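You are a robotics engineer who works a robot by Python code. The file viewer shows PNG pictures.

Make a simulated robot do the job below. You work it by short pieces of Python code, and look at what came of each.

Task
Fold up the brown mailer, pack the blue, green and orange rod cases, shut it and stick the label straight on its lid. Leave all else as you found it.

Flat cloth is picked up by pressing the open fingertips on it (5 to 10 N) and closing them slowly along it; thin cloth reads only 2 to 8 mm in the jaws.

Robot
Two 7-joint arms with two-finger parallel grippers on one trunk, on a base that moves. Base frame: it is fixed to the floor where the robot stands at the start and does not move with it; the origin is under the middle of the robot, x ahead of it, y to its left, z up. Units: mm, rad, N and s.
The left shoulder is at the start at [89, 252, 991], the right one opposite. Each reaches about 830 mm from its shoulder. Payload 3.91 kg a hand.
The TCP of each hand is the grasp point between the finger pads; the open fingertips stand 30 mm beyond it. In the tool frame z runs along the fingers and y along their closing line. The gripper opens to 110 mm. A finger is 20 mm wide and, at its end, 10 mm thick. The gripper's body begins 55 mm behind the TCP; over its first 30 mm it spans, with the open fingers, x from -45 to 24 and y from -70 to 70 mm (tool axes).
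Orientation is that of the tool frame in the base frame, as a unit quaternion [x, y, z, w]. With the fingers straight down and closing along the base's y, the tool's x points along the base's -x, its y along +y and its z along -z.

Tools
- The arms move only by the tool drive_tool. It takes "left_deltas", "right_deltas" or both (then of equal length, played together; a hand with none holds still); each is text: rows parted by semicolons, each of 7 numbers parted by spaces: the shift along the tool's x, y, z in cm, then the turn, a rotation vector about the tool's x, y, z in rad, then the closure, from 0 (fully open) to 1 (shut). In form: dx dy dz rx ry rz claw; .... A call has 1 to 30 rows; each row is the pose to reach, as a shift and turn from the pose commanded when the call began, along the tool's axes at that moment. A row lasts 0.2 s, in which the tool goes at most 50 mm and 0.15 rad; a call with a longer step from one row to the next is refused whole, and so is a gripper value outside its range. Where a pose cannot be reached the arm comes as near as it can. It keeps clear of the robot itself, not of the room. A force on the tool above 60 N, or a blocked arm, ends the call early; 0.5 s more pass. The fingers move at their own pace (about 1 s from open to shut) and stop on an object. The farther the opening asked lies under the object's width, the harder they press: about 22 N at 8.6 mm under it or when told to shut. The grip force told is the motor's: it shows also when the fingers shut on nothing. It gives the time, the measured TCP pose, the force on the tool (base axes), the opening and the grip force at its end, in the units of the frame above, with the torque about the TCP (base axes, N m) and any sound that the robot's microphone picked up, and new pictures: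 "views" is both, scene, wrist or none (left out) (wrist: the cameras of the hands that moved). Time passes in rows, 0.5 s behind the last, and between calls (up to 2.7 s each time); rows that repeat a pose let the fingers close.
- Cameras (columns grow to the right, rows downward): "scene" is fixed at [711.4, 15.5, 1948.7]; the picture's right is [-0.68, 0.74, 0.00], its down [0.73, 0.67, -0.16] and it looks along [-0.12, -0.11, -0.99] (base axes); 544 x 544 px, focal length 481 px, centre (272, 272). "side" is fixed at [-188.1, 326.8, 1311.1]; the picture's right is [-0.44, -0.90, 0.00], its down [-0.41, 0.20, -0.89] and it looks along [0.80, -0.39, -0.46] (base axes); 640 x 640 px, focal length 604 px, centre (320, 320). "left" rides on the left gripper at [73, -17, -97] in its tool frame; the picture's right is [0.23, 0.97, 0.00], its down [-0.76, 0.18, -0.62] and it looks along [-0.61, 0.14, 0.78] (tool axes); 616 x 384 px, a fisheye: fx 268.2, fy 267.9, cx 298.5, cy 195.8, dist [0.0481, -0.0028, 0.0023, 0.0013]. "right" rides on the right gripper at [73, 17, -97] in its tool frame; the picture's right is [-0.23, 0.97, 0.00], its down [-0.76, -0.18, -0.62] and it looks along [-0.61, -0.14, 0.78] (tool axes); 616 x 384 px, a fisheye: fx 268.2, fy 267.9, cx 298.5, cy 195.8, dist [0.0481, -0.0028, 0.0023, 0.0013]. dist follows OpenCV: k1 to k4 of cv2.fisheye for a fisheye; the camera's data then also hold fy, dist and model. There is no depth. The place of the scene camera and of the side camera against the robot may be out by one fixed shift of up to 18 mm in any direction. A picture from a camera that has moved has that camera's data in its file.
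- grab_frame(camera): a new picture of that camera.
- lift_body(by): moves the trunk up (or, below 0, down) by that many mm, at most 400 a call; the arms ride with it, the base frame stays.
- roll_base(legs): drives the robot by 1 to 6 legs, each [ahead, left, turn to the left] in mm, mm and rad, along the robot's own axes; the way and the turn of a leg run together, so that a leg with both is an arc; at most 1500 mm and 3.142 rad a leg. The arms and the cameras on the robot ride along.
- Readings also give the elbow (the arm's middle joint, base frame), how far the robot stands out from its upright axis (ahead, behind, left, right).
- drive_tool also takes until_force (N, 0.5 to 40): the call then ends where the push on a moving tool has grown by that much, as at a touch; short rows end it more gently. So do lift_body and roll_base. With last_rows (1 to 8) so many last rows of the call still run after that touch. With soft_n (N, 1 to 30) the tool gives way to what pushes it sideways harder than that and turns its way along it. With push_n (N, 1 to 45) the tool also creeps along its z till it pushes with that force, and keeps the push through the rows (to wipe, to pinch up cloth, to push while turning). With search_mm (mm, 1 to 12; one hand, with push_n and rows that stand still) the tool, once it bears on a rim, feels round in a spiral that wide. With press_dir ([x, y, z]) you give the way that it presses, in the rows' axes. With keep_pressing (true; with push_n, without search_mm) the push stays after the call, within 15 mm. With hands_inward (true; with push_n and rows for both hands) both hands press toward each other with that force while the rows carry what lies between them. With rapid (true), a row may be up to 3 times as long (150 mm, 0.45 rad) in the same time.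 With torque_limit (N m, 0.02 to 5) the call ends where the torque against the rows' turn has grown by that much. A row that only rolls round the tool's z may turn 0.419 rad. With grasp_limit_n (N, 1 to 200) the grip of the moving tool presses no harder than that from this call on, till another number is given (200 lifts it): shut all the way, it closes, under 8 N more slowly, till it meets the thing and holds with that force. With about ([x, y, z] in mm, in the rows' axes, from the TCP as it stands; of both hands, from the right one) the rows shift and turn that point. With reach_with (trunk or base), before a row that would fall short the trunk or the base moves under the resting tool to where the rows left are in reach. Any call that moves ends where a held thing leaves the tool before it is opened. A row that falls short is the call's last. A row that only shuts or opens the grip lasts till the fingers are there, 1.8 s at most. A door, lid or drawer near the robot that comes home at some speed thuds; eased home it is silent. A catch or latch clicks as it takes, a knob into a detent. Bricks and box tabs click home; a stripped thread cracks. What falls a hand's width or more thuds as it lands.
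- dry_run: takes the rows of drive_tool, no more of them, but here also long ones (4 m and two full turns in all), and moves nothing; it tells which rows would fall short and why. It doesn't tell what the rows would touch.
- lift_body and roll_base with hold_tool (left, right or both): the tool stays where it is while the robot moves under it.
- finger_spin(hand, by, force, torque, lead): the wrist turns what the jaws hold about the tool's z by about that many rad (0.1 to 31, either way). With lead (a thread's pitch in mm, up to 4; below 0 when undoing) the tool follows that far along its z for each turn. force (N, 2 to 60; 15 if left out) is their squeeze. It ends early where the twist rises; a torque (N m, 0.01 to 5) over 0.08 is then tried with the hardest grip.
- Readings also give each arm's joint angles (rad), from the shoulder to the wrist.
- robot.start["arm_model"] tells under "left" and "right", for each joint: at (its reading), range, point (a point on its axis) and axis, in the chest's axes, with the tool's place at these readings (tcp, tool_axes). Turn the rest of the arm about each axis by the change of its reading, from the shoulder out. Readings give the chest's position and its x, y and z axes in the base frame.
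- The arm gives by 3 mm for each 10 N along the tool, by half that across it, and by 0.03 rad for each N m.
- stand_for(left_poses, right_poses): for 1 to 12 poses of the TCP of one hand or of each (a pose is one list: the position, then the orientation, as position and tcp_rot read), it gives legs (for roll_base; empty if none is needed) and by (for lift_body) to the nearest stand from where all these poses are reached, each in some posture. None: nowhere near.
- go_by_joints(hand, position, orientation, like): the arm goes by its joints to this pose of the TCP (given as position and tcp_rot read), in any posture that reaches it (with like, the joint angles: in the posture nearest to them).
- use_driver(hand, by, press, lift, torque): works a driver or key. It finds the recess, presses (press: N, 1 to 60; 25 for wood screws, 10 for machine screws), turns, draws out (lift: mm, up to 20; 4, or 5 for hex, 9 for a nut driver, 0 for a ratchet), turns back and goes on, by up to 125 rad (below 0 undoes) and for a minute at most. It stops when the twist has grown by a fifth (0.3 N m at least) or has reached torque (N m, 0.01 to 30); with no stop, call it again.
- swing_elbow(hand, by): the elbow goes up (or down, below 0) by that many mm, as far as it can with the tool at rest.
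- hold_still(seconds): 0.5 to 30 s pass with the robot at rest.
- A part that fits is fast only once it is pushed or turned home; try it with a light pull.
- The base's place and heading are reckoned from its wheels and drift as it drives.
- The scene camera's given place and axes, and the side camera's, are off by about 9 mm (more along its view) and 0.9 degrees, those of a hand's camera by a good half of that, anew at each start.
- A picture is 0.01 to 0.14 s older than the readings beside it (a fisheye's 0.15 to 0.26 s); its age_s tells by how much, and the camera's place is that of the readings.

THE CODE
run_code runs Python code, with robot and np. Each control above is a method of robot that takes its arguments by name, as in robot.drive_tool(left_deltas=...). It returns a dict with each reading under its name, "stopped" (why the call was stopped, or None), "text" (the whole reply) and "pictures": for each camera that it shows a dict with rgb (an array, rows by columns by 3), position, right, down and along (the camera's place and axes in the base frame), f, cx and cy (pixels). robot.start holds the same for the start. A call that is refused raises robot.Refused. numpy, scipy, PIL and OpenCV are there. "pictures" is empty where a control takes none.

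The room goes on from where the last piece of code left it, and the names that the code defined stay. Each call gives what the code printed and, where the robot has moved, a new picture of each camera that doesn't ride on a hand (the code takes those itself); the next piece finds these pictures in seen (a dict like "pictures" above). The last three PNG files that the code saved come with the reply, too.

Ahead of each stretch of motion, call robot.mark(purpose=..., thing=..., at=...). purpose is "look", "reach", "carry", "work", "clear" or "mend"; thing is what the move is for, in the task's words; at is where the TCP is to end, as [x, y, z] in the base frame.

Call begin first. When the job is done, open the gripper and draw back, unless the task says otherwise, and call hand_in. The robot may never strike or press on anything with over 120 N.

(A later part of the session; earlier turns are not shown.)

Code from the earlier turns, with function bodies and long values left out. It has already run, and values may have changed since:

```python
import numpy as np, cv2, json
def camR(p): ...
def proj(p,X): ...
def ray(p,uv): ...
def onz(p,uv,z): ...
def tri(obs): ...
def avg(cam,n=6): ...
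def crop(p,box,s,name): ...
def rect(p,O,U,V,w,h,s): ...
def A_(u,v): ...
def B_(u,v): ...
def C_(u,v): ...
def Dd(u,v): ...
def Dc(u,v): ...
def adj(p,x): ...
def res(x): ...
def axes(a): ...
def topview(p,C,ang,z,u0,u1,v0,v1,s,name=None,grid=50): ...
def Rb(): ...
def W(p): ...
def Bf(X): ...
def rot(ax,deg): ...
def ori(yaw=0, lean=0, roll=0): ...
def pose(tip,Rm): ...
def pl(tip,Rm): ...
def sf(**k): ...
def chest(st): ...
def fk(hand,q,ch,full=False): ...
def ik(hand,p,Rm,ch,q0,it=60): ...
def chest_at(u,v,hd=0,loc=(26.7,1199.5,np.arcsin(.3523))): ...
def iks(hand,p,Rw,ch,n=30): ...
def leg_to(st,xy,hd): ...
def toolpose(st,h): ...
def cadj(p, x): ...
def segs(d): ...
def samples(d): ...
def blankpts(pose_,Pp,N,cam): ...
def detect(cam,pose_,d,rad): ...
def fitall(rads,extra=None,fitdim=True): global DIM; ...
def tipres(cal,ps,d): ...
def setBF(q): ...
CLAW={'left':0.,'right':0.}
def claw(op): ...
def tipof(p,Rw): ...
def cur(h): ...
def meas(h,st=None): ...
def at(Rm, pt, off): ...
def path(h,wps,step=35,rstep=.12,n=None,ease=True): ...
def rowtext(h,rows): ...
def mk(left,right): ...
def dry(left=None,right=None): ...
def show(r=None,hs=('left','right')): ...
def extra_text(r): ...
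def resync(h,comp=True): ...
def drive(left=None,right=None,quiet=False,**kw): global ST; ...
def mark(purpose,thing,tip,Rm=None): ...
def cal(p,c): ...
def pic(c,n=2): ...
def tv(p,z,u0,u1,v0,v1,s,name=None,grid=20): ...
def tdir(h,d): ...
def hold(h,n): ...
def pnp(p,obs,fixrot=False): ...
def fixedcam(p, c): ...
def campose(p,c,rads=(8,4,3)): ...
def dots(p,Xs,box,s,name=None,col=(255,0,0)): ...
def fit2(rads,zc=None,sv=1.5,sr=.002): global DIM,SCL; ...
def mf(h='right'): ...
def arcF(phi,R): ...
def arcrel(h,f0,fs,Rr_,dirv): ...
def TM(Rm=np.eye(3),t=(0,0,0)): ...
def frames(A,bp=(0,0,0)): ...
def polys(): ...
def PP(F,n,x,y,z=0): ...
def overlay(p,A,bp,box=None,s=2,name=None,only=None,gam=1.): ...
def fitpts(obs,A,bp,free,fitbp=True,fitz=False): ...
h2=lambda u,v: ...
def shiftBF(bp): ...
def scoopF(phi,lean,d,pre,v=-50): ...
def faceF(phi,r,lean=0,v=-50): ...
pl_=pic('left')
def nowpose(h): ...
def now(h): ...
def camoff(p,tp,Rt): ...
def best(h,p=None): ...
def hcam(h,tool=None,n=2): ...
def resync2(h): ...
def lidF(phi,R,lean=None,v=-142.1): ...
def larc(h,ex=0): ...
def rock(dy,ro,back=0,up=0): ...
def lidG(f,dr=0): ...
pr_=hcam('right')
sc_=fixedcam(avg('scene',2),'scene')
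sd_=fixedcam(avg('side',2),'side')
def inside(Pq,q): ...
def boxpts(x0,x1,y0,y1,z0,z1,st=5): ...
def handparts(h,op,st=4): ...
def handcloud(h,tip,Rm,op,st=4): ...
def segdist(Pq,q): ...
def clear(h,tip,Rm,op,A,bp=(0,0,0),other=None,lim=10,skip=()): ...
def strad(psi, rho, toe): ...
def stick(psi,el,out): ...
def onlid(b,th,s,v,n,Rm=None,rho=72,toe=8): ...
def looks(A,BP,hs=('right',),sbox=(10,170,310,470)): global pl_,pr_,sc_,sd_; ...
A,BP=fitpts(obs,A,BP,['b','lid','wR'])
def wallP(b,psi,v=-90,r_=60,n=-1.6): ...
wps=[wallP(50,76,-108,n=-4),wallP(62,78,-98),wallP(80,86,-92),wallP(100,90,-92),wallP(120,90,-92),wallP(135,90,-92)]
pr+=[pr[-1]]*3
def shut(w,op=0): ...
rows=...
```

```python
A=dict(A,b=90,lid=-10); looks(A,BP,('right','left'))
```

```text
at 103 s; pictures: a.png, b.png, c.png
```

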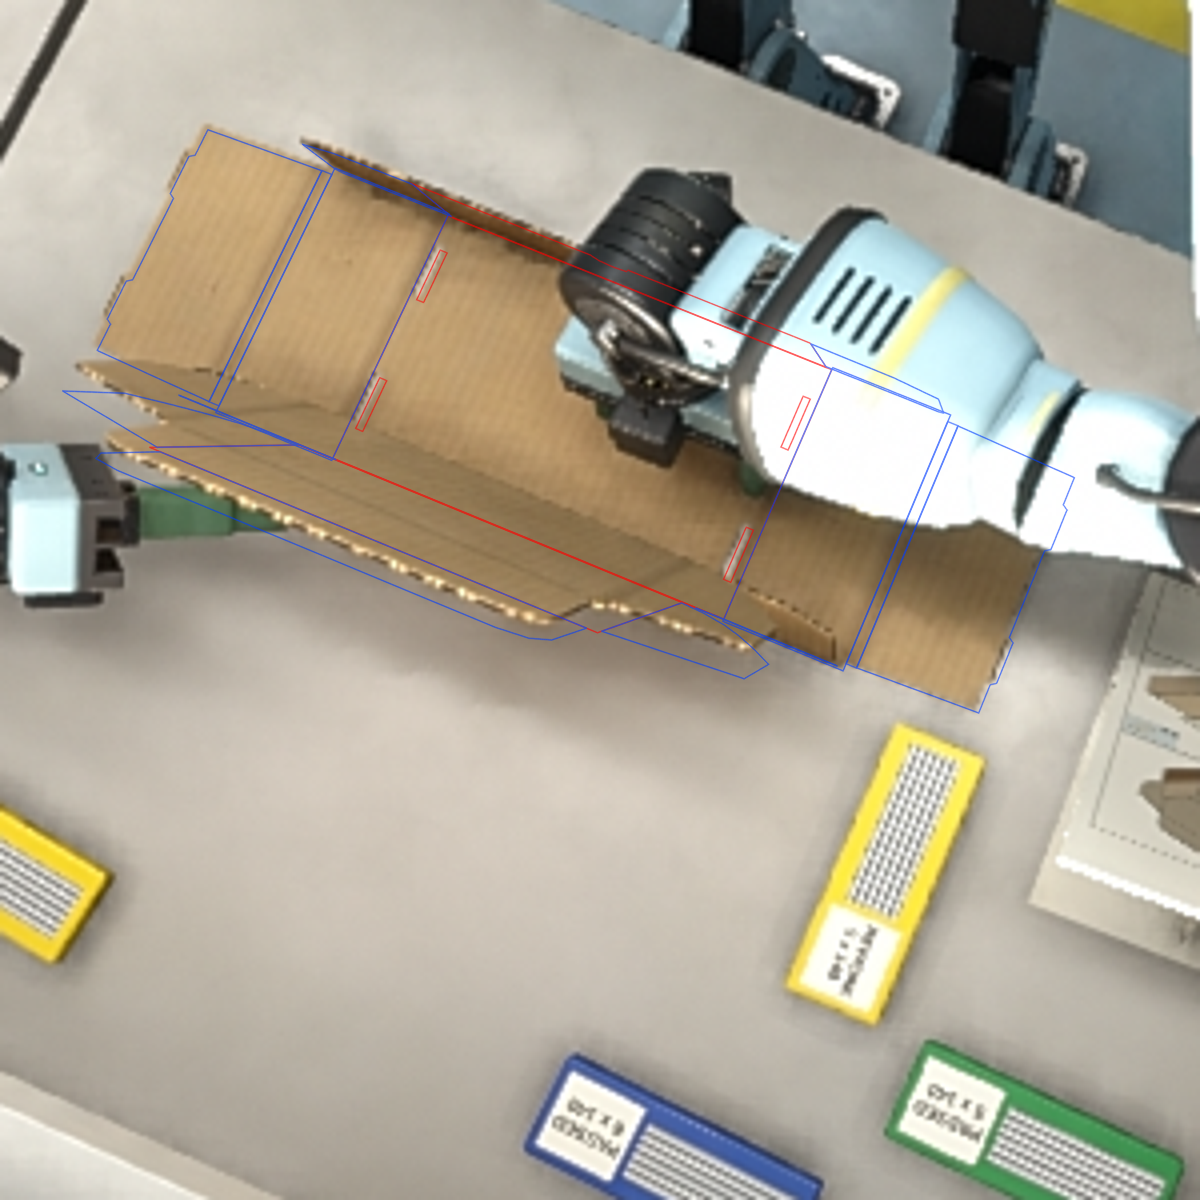

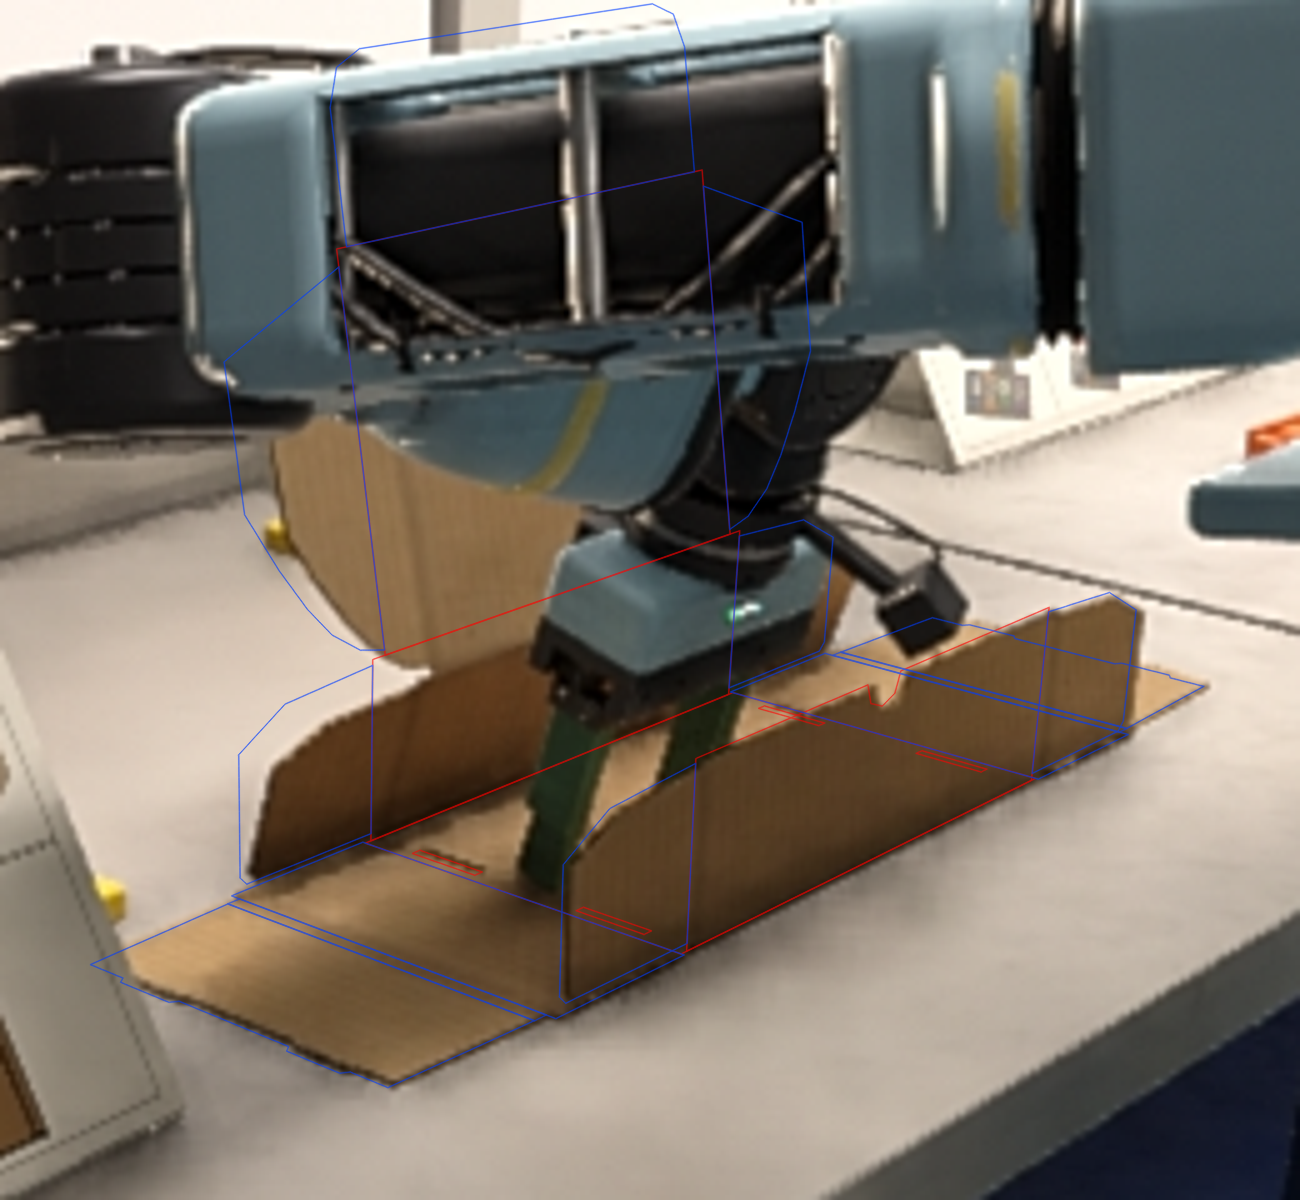

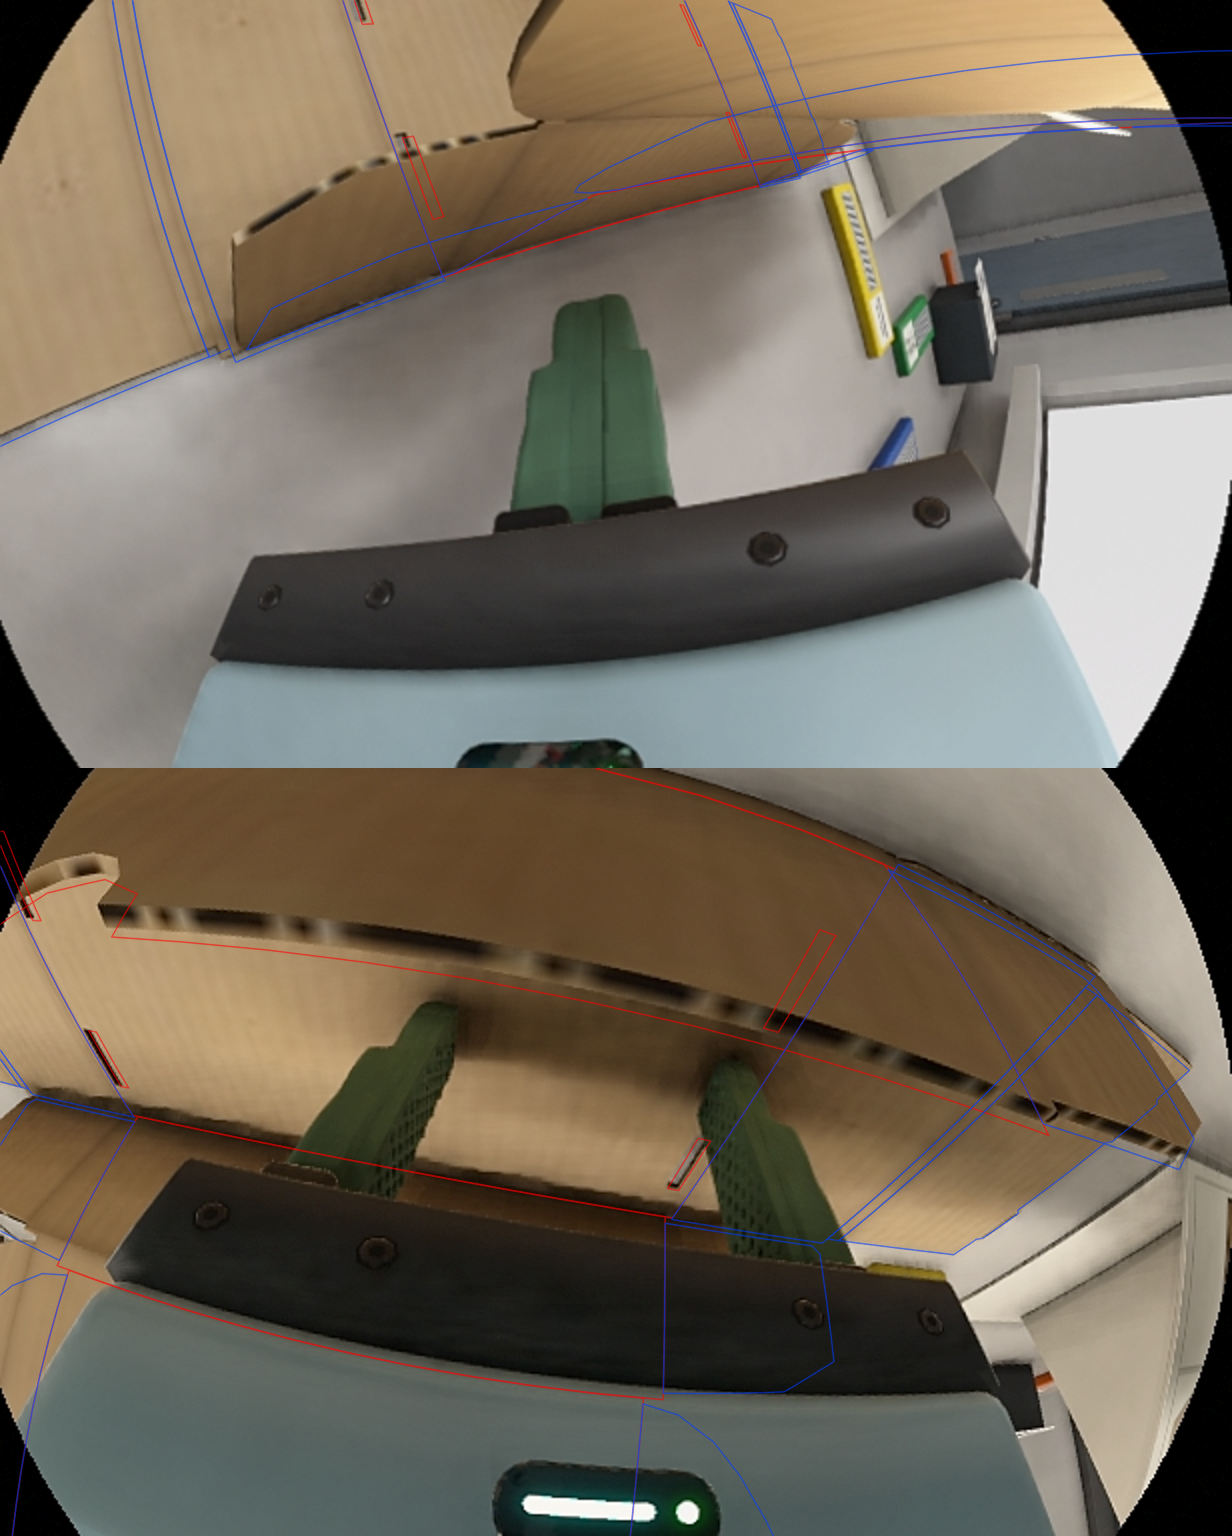

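```python
sa=lambda u,v:(10+u/4,170+v/4); sb=lambda u,v:(250+u/5,90+v/5)
obs=[(pr_,'ebR',(72.5,55),h2(238,238)),(pr_,'b',(73.3,-110),h2(540,122)),(pr_,'base',(24.5,-113.4),h2(401,135)),(pr_,'base',(-24.5,-113.4),h2(362,20)),
 (sc_,'lid',(148.8,110),sa(592,605)),(sc_,'wL',(63.5,-119.5),sa(748,648)),(sc_,'wR',(63.5,119.5),sa(78,366)),(sc_,'base',(40,113.4),sa(734,553)),(sc_,'base',(-40,-113.4),sa(428,275)),(sc_,'base',(40,-113.4),sa(366,402)),(sc_,'rR',(72,-70.6),sa(205,125)),(sd_,'ebL',(72.5,-55),sb(273,770)),(sd_,'rL',(72,70.6),sb(392,1088)),(pl_,'base',(56,113.4),h2(673,1187-768)),(pl_,'base',(24.5,-113.4),h2(90,1030-768))]
A,BP=fitpts(obs,dict(A,b=107,lid=-30),BP,['b','lid','wR'])
shiftBF(BP); BP=np.zeros(3)
tl,Rl=meas('left'); LC=handcloud('left',tl,Rl,70,6)
def chk(h,pr,A_,other=None,lim=8,skip=(),every=1):
    for i,(t,Rm,c) in enumerate(pr):
        if i%every: continue
        Ai=A_(i) if callable(A_) else A_
        r=clear(h,t,Rm,110*(1-c),Ai,BP,other,lim,skip)
        if r: print(i,t.round(),r)
Rin=stick(90,40,-26)
def inP(b,v=-98,r_=60,n=1.6): F=frames(dict(A,b=b),BP); return (at(Rin,PP(F,'b',r_,v,n),[-10,0,0]),Rin,0)
wps=[([98,-200,66],stick(88,39,8),0),([55,-212,68],stick(90,40,-8),0),([25,-170,64],stick(90,40,-20),0),inP(A['b'],-102,n=8)]
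pr=path('right',wps,step=35); print(len(pr)); chk('right',pr,A,LC); dry(right=pr)
for b in(107,90,70,50): print(b,clear('right',*inP(b)[:2],0,dict(A,b=b),BP,LC,lim=14))
```

```text
bp [-2.2  1.  -1.5] dz -0.0 {'b': 109.1, 'lid': -34.8, 'wR': 4.0} res [-5.1 -0.9 10.6 -4.5  0.4  2.2 -0.6  2.7  3.4  1.3  1.3  0.4 -0.2 -0.1
  0.1 -0.5 -0.5  0.1  0.1  0.3 -0.9  1.2  1.5  0.6  1.1 -0.5 -3.   0.1
 -0.9  0.8]
12
11 [ 40. -99.  52.] {'fin+/b': 4.1, 'fin+/lid': 6.4, 'fin-/b': 6.6}
every row is in reach
107 {'fin+/b': 0.0, 'fin+/lid': 0.9, 'fin+/ebR': 7.1, 'fin+/wR': 5.7, 'fin-/b': 0.2, 'fin-/lid': 5.3, 'fin-/ebR': 5.9, 'fin-/wR': 6.6}
90 {'fin+/b': 0.2, 'fin+/lid': 4.5, 'fin+/ebR': 9.8, 'fin+/wR': 9.9, 'fin-/b': 0.2, 'fin-/lid': 9.0, 'fin-/ebR': 6.9, 'fin-/wR': 10.9}
70 {'fin+/b': 0.2, 'fin+/lid': 7.4, 'fin+/ebR': 12.9, 'fin-/b': 0.0, 'fin-/lid': 12.1, 'fin-/ebR': 6.6}
50 {'fin+/b': 0.2, 'fin+/lid': 9.8, 'fin+/ebR': 13.8, 'fin-/b': 0.0, 'fin-/lid': 12.8, 'fin-/ebR': 5.8}
at 103 s; pictures: scene, side
```

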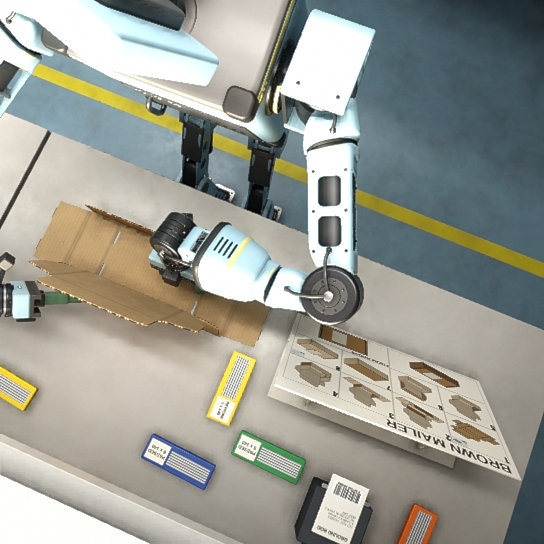

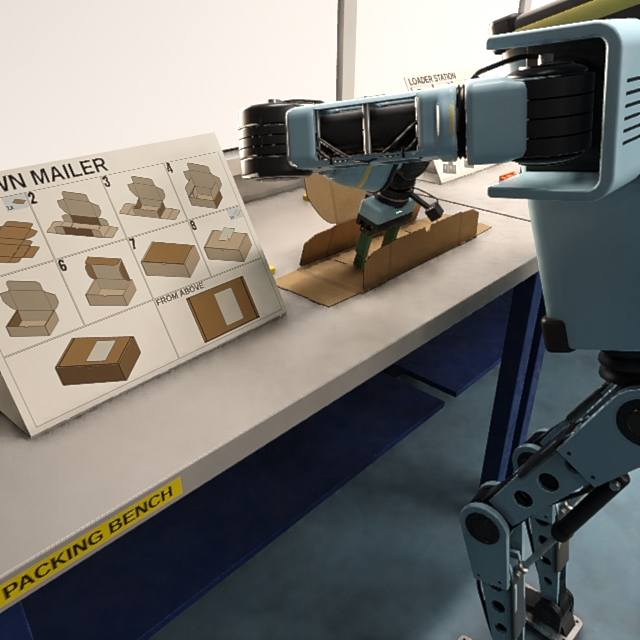

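```python
_mk=mk
def mk(left,right):
    for h,rw in(('left',left),('right',right)):
        if rw: assert abs(rw[0][2]-CLAW[h])<=.45,'claw jumps'
    return _mk(left,right)
mark('mend','back wall of the brown mailer',*inP(60)[:2])
pr=path('right',wps,step=35)+[shut(inP(b)) for b in(104,94,84,74,66,61,60,60,60)]
drive(right=pr); mf()
drive(right=[shut(inP(b)) for b in(68,82,96,108,114,114)],quiet=True)
```

```text
>> right joints allow a turn about the tool's z of: [2.618, -6.283]
L tip [-2.3 71.1  3.9] cmd [ 1.7 70.1 -6.6] dR [-0.  -0.3 -0.3] F [-3.4  3.1 40.4] T [ 0.17  0.13 -0.4 ] op 70.1 g 0.0 q [ 1.76  0.5  -1.79  2.13  1.01 -1.43  1.71]
R tip [ 97.  -94.8  49.2] cmd [ 95.8 -94.6  50.2] dR [-0.2  0.1  0.2] F [-0.9  0.6  0.2] T [-0.01  0.02 -0.01] op 0.1 g 16.9 q [ 1.31  0.89 -1.32  2.01  1.01 -0.57  1.37]
mean F [-0.99  0.32  1.06]
  >> right joints allow a turn about the tool's z of: [2.443, -6.283]
at 109 s; pictures: scene, side
```

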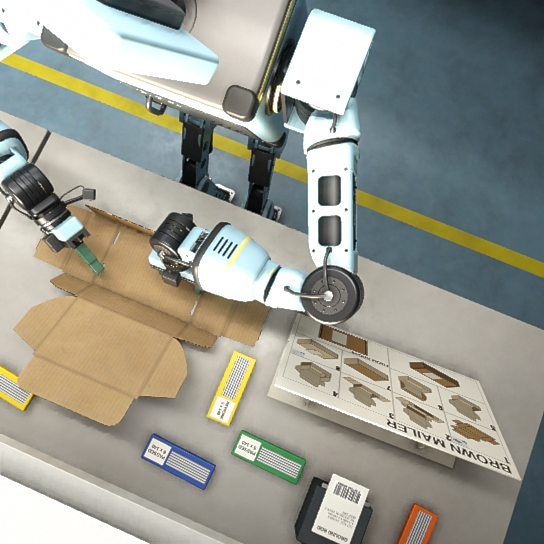

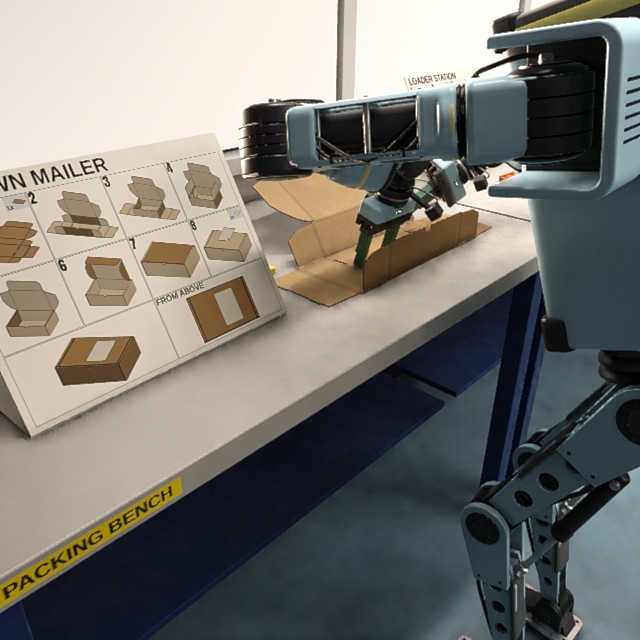

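```python
A=dict(A,b=95); looks(A,BP)
```

```text
at 109 s; pictures: a.png, b.png, c.png
```

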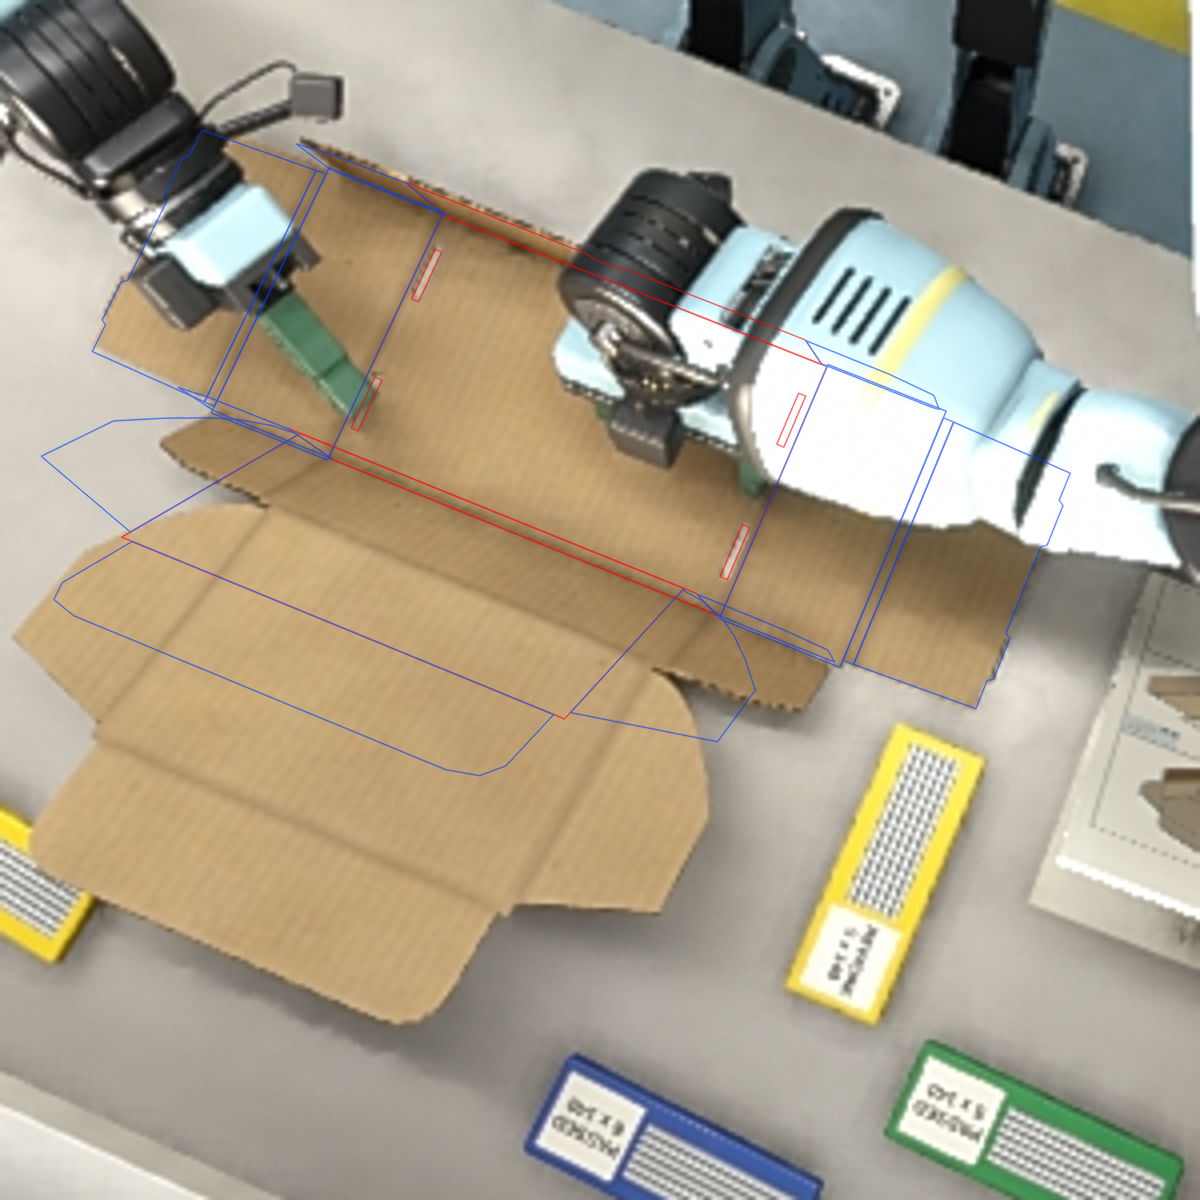

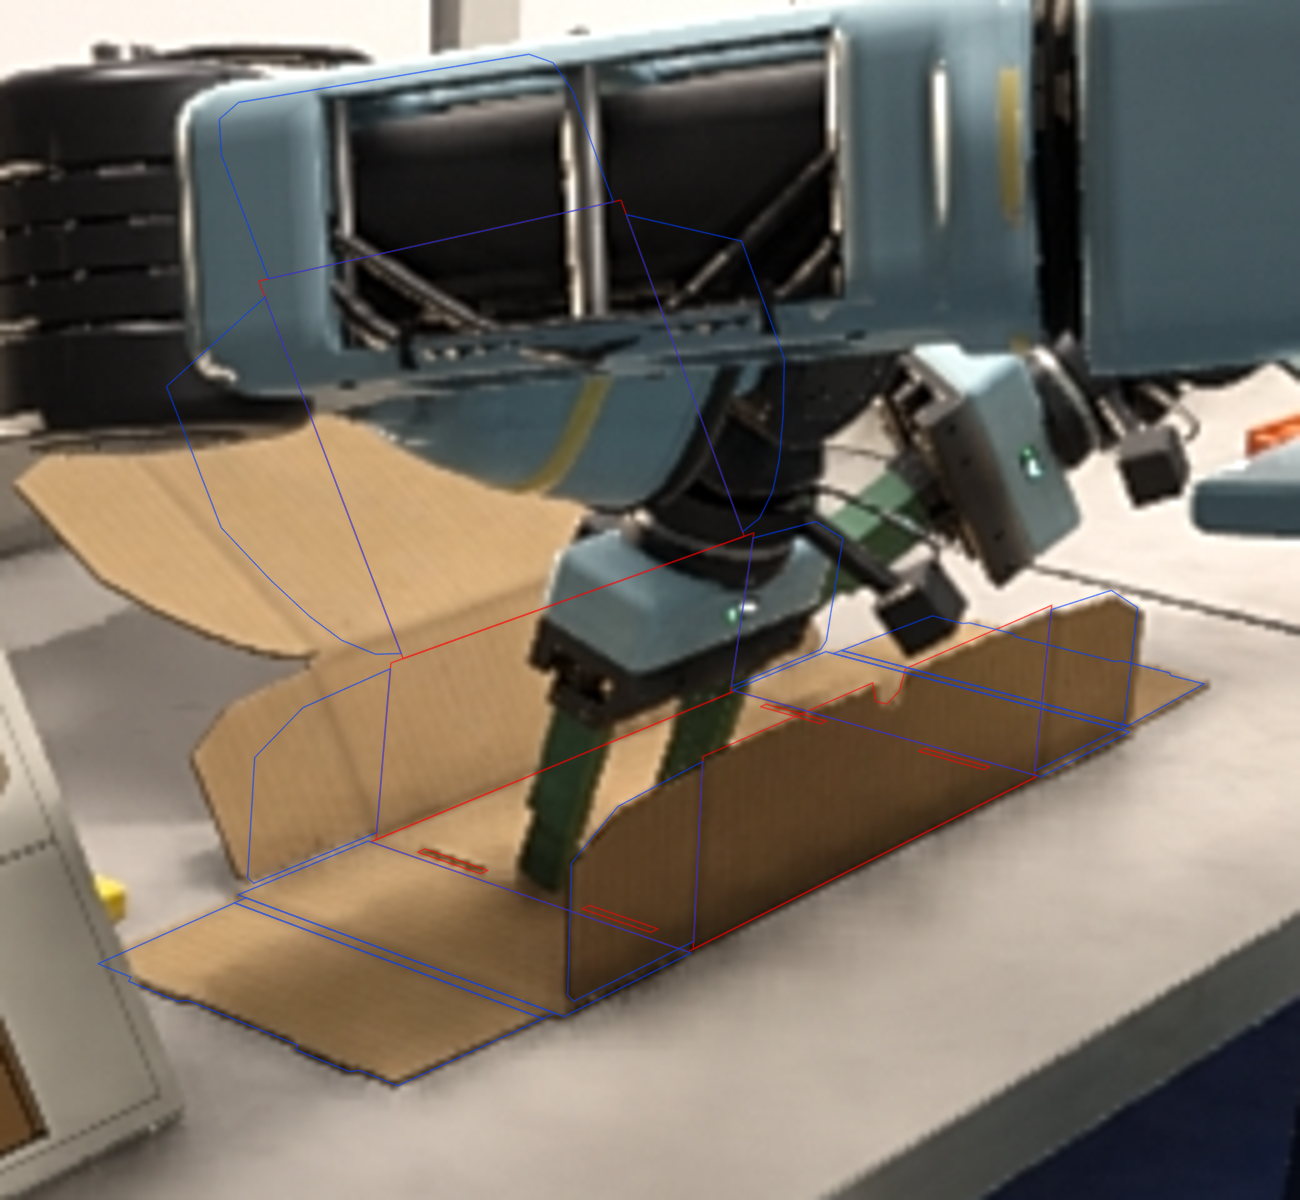

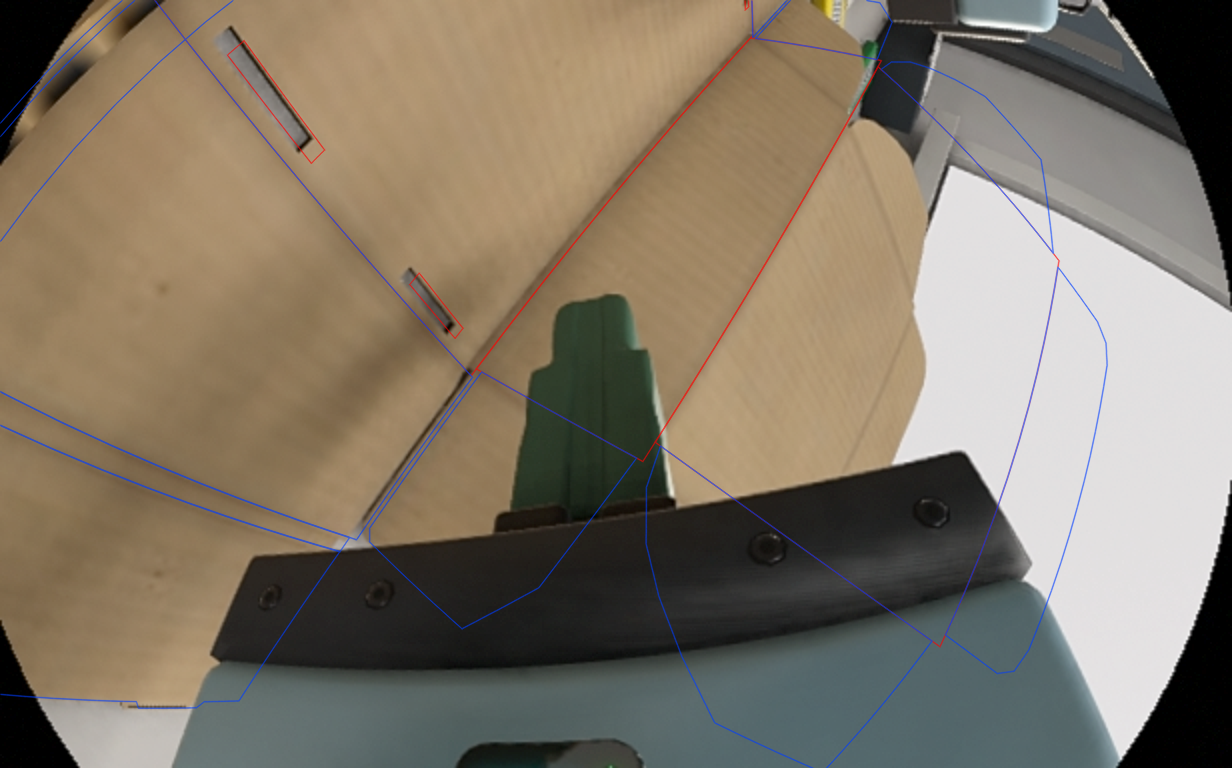

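```python
obs=[(sc_,'lid',(148.8,110),sa(508,914)),(sc_,'lid',(148.8,-110),sa(95,740)),(sc_,'wL',(63.5,-119.5),sa(660,912)),(sc_,'wR',(63.5,119.5),sa(14,638)),(sc_,'base',(40,113.4),sa(734,553)),(sc_,'base',(-40,-113.4),sa(428,275)),(sc_,'b',(73.3,-113),sa(268,508)),(sc_,'b',(73.3,113),sa(655,670)),(sc_,'ebR',(72.5,55),sa(160,444)),(sd_,'ebL',(72.5,-55),sb(192,756)),(sd_,'wL',(63.5,-119.5),sb(17,485))]
A,_=fitpts(obs,dict(A,b=63,lid=-35),BP,['b','lid','wR'],fitbp=False)
def wall2(b,psi,el,toe,v,r_,n=-1.6,spin=0):
    F=frames(dict(A,b=b),BP); Rm=stick(psi,el,toe)@rot('z',spin)
    tip=PP(F,'b',r_,v,0); nn=F['b'][:3,2]
    c=np.array([[x,y,0] for x in(-10,10) for y in(-10,10)])@Rm.T
    return (tip+nn*(n-(c@nn).max()),Rm,0)
for psi,el,toe,v,r_ in[(75,25,5,-110,52),(75,20,5,-110,55),(85,20,5,-110,55),(85,25,0,-112,52),(90,15,5,-112,58),(90,20,10,-112,55),(65,20,10,-112,55)]:
    print((psi,el,toe,v,r_),[{k:d for k,d in clear('right',*wall2(b,psi,el,toe,v,r_,n)[:2],0,dict(A,b=b),BP,LC,lim=9).items() if not k.endswith(('/b','/ebR')) or not k.startswith('fin')} for b,n in((63,-8),(78,-1.6),(94,-1.6))])
```

```text
bp [0. 0. 0.] dz -0.0 {'b': 60.1, 'lid': -29.4, 'wR': 2.7} res [ 1.   0.1 -0.7 -0.3  0.9 -0.  -0.4  0.1  0.1 -0.5 -0.5  0.1 -0.4  0.1
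  1.  -0.4 -0.7  0.  -0.1 -0.4 -1.3 -0.1]
(75, 25, 5, -110, 52) [{'fin+/wR': 5.3, 'body/bench': 8.3, 'body/wR': 0.0}, {'fin+/lid': 8.6, 'fin+/wR': 2.2, 'body/wR': 0.0}, {'fin+/wR': 8.7, 'body/wR': 0.0}]
(75, 20, 5, -110, 55) [{'fin+/wR': 4.9, 'body/bench': 2.4, 'body/wR': 0.0}, {'fin+/lid': 6.4, 'fin+/wR': 1.6, 'body/wR': 0.0}, {'fin+/lid': 8.3, 'fin+/wR': 7.7, 'body/wR': 0.0}]
(85, 20, 5, -110, 55) [{'fin+/wR': 6.4, 'body/bench': 6.3, 'body/wR': 3.6}, {'fin+/lid': 7.8, 'fin+/wR': 3.1, 'body/wR': 0.0}, {'fin+/lid': 6.6, 'fin+/wR': 3.4, 'body/wR': 0.0}]
(85, 25, 0, -112, 52) [{'fin+/wR': 7.3, 'body/ebR': 8.7}, {'fin+/wR': 4.2, 'body/wR': 0.0}, {'fin+/wR': 2.8, 'body/wR': 0.0}]
(90, 15, 5, -112, 58) [{'fin+/wR': 7.3, 'body/bench': 2.8}, {'fin+/lid': 7.0, 'fin+/wR': 3.8, 'body/wR': 4.8}, {'fin+/lid': 4.4, 'fin+/wR': 2.1, 'body/wR': 3.1}]
(90, 20, 10, -112, 55) [{'fin+/wR': 7.9, 'body/bench': 7.7, 'body/wR': 1.8}, {'fin+/wR': 4.4, 'body/wR': 0.0}, {'fin+/lid': 7.2, 'fin+/wR': 3.5, 'body/wR': 0.0}]
(65, 20, 10, -112, 55) [{'fin+/wR': 6.8, 'body/bench': -4.0, 'body/wR': 0.0}, {'fin+/lid': 7.3, 'fin+/wR': 7.0, 'body/bench': 6.3, 'body/wR': 0.0}, {}]
at 109 s; pictures: none, as the robot has not moved
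```

```python
par=(88,19,6,-119,60)
wps=[([48,-165,66],stick(90,34,-18),0),([72,-212,66],stick(89,26,-6),0),([112,-205,58],stick(88,21,4),0),([122,-160,52],stick(*par[:3]),0),wall2(60,*par,n=-4)]
pr=path('right',wps,step=30); print(len(pr)); chk('right',pr,A,LC,lim=7)
push=[shut(wall2(b,*par)) for b in(66,74,82,90,96,99,99)]
for b,w_ in zip((66,74,82,90,96,99),push): print(b,clear('right',w_[0],w_[1],0,dict(A,b=b),BP,LC,lim=7))
dry(right=pr+push)
```

```text
13
9 [ 121. -175.   54.] {'fin+/ebR': 2.4, 'fin-/ebR': 2.4}
10 [ 122. -154.   51.] {'fin+/ebR': 1.6, 'fin-/ebR': 3.3}
11 [ 122. -136.   47.] {'fin+/ebR': 1.0, 'fin-/ebR': 3.1}
12 [ 121. -119.   44.] {'fin+/b': 2.7, 'fin+/ebR': 1.3, 'fin+/wR': 4.9, 'fin-/ebR': 3.8}
66 {'fin+/b': 0.2, 'fin+/ebR': 0.0, 'fin+/wR': 3.9, 'fin-/b': 4.8, 'fin-/ebR': 2.0}
74 {'fin+/b': 0.2, 'fin+/ebR': 0.3, 'fin+/wR': 3.9, 'fin-/b': 3.9, 'fin-/ebR': 2.0}
82 {'fin+/b': 0.2, 'fin+/ebR': 0.3, 'fin+/wR': 3.1, 'fin-/b': 3.2, 'fin-/ebR': 1.2, 'body/wR': 3.1}
90 {'fin+/b': 0.9, 'fin+/ebR': 0.5, 'fin+/wR': 3.2, 'fin-/b': 3.0, 'fin-/ebR': 0.2, 'body/wR': 3.0}
96 {'fin+/b': 2.6, 'fin+/ebR': 1.5, 'fin+/wR': 2.0, 'fin-/b': 3.4, 'fin-/ebR': 0.2, 'body/wR': 4.2}
99 {'fin+/b': 3.2, 'fin+/ebR': 2.0, 'fin+/wR': 2.8, 'fin-/b': 3.6, 'fin-/ebR': 0.2, 'body/wR': 4.6}
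every row is in reach
at 109 s; pictures: scene, side
```

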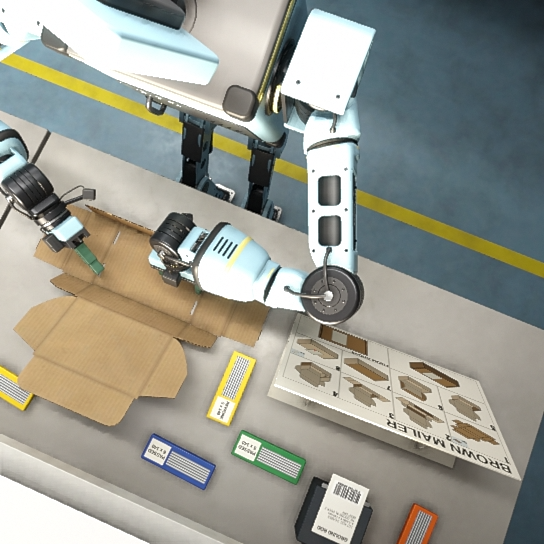

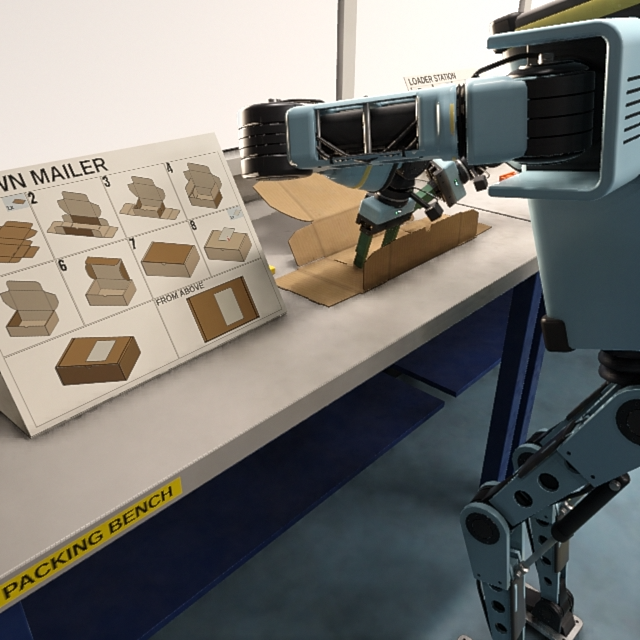

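```python
wps=[([48,-165,66],stick(90,34,-18),0),([74,-213,66],stick(89,26,-6),0),([117,-207,58],stick(88,21,4),0),([126,-160,51],stick(*par[:3]),0),wall2(60,*par,n=-6)]
mark('mend','back wall of the brown mailer',*push[-1][:2])
drive(right=path('right',wps,step=30)+push+[push[-1]]*2); mf()
pa=hcam('right'); 
drive(right=[shut(wall2(b,*par)) for b in(93,85,78,76)],quiet=True)
```

```text
>> right joints allow a turn about the tool's z of: [3.142, -3.316]
L tip [-2.2 71.   3.9] cmd [ 1.7 70.1 -6.6] dR [-0.1 -0.1 -0.4] F [-4.2  1.7 37.6] T [ 0.21  0.18 -0.35] op 70.1 g 0.0 q [ 1.76  0.5  -1.79  2.13  1.02 -1.43  1.71]
R tip [  81.3 -119.7   61.3] cmd [  79.8 -119.    61.6] dR [-0.5  0.  -0. ] F [ 0.7 -0.3  0. ] T [ 0.02 -0.01 -0.04] op 0.1 g 17.8 q [ 1.27  0.8  -1.2   1.49  2.41 -1.03  0.1 ]
mean F [ 1.25 -0.03 -0.13]
  >> right joints allow a turn about the tool's z of: [3.142, -3.316]
at 115 s; pictures: scene, side
```

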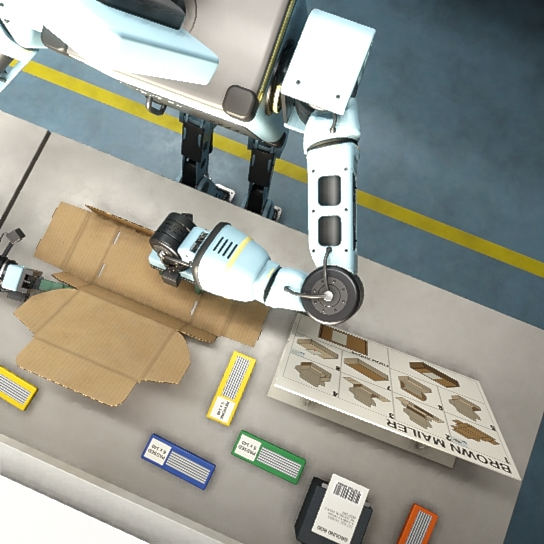

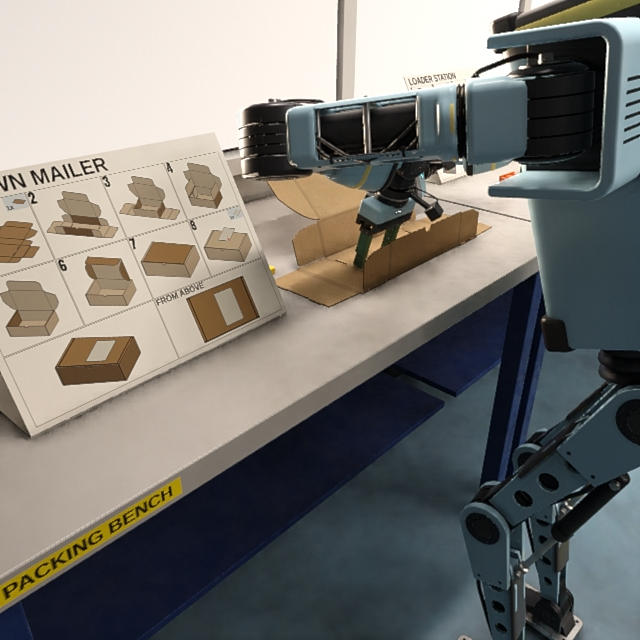

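```python
A=dict(A,b=88); looks(A,BP); show()
```

```text
L tip [-2.3 70.9  3.9] cmd [ 1.7 70.1 -6.6] dR [-0.1 -0.1 -0.4] F [-3.7  2.3 38.4] T [ 0.17  0.15 -0.42] op 70.1 g 0.0 q [ 1.76  0.5  -1.79  2.13  1.02 -1.43  1.71]
R tip [ 103.8 -119.8   54.1] cmd [ 103.7 -119.    55.3] dR [-0.4  0.1  0. ] F [-0.3  0.  -0.3] T [ 0.02 -0.01  0.  ] op 0.1 g 17.3 q [ 1.3   0.73 -1.19  1.36  2.41 -1.1   0.07]
at 115 s; pictures: a.png, b.png, c.png
```

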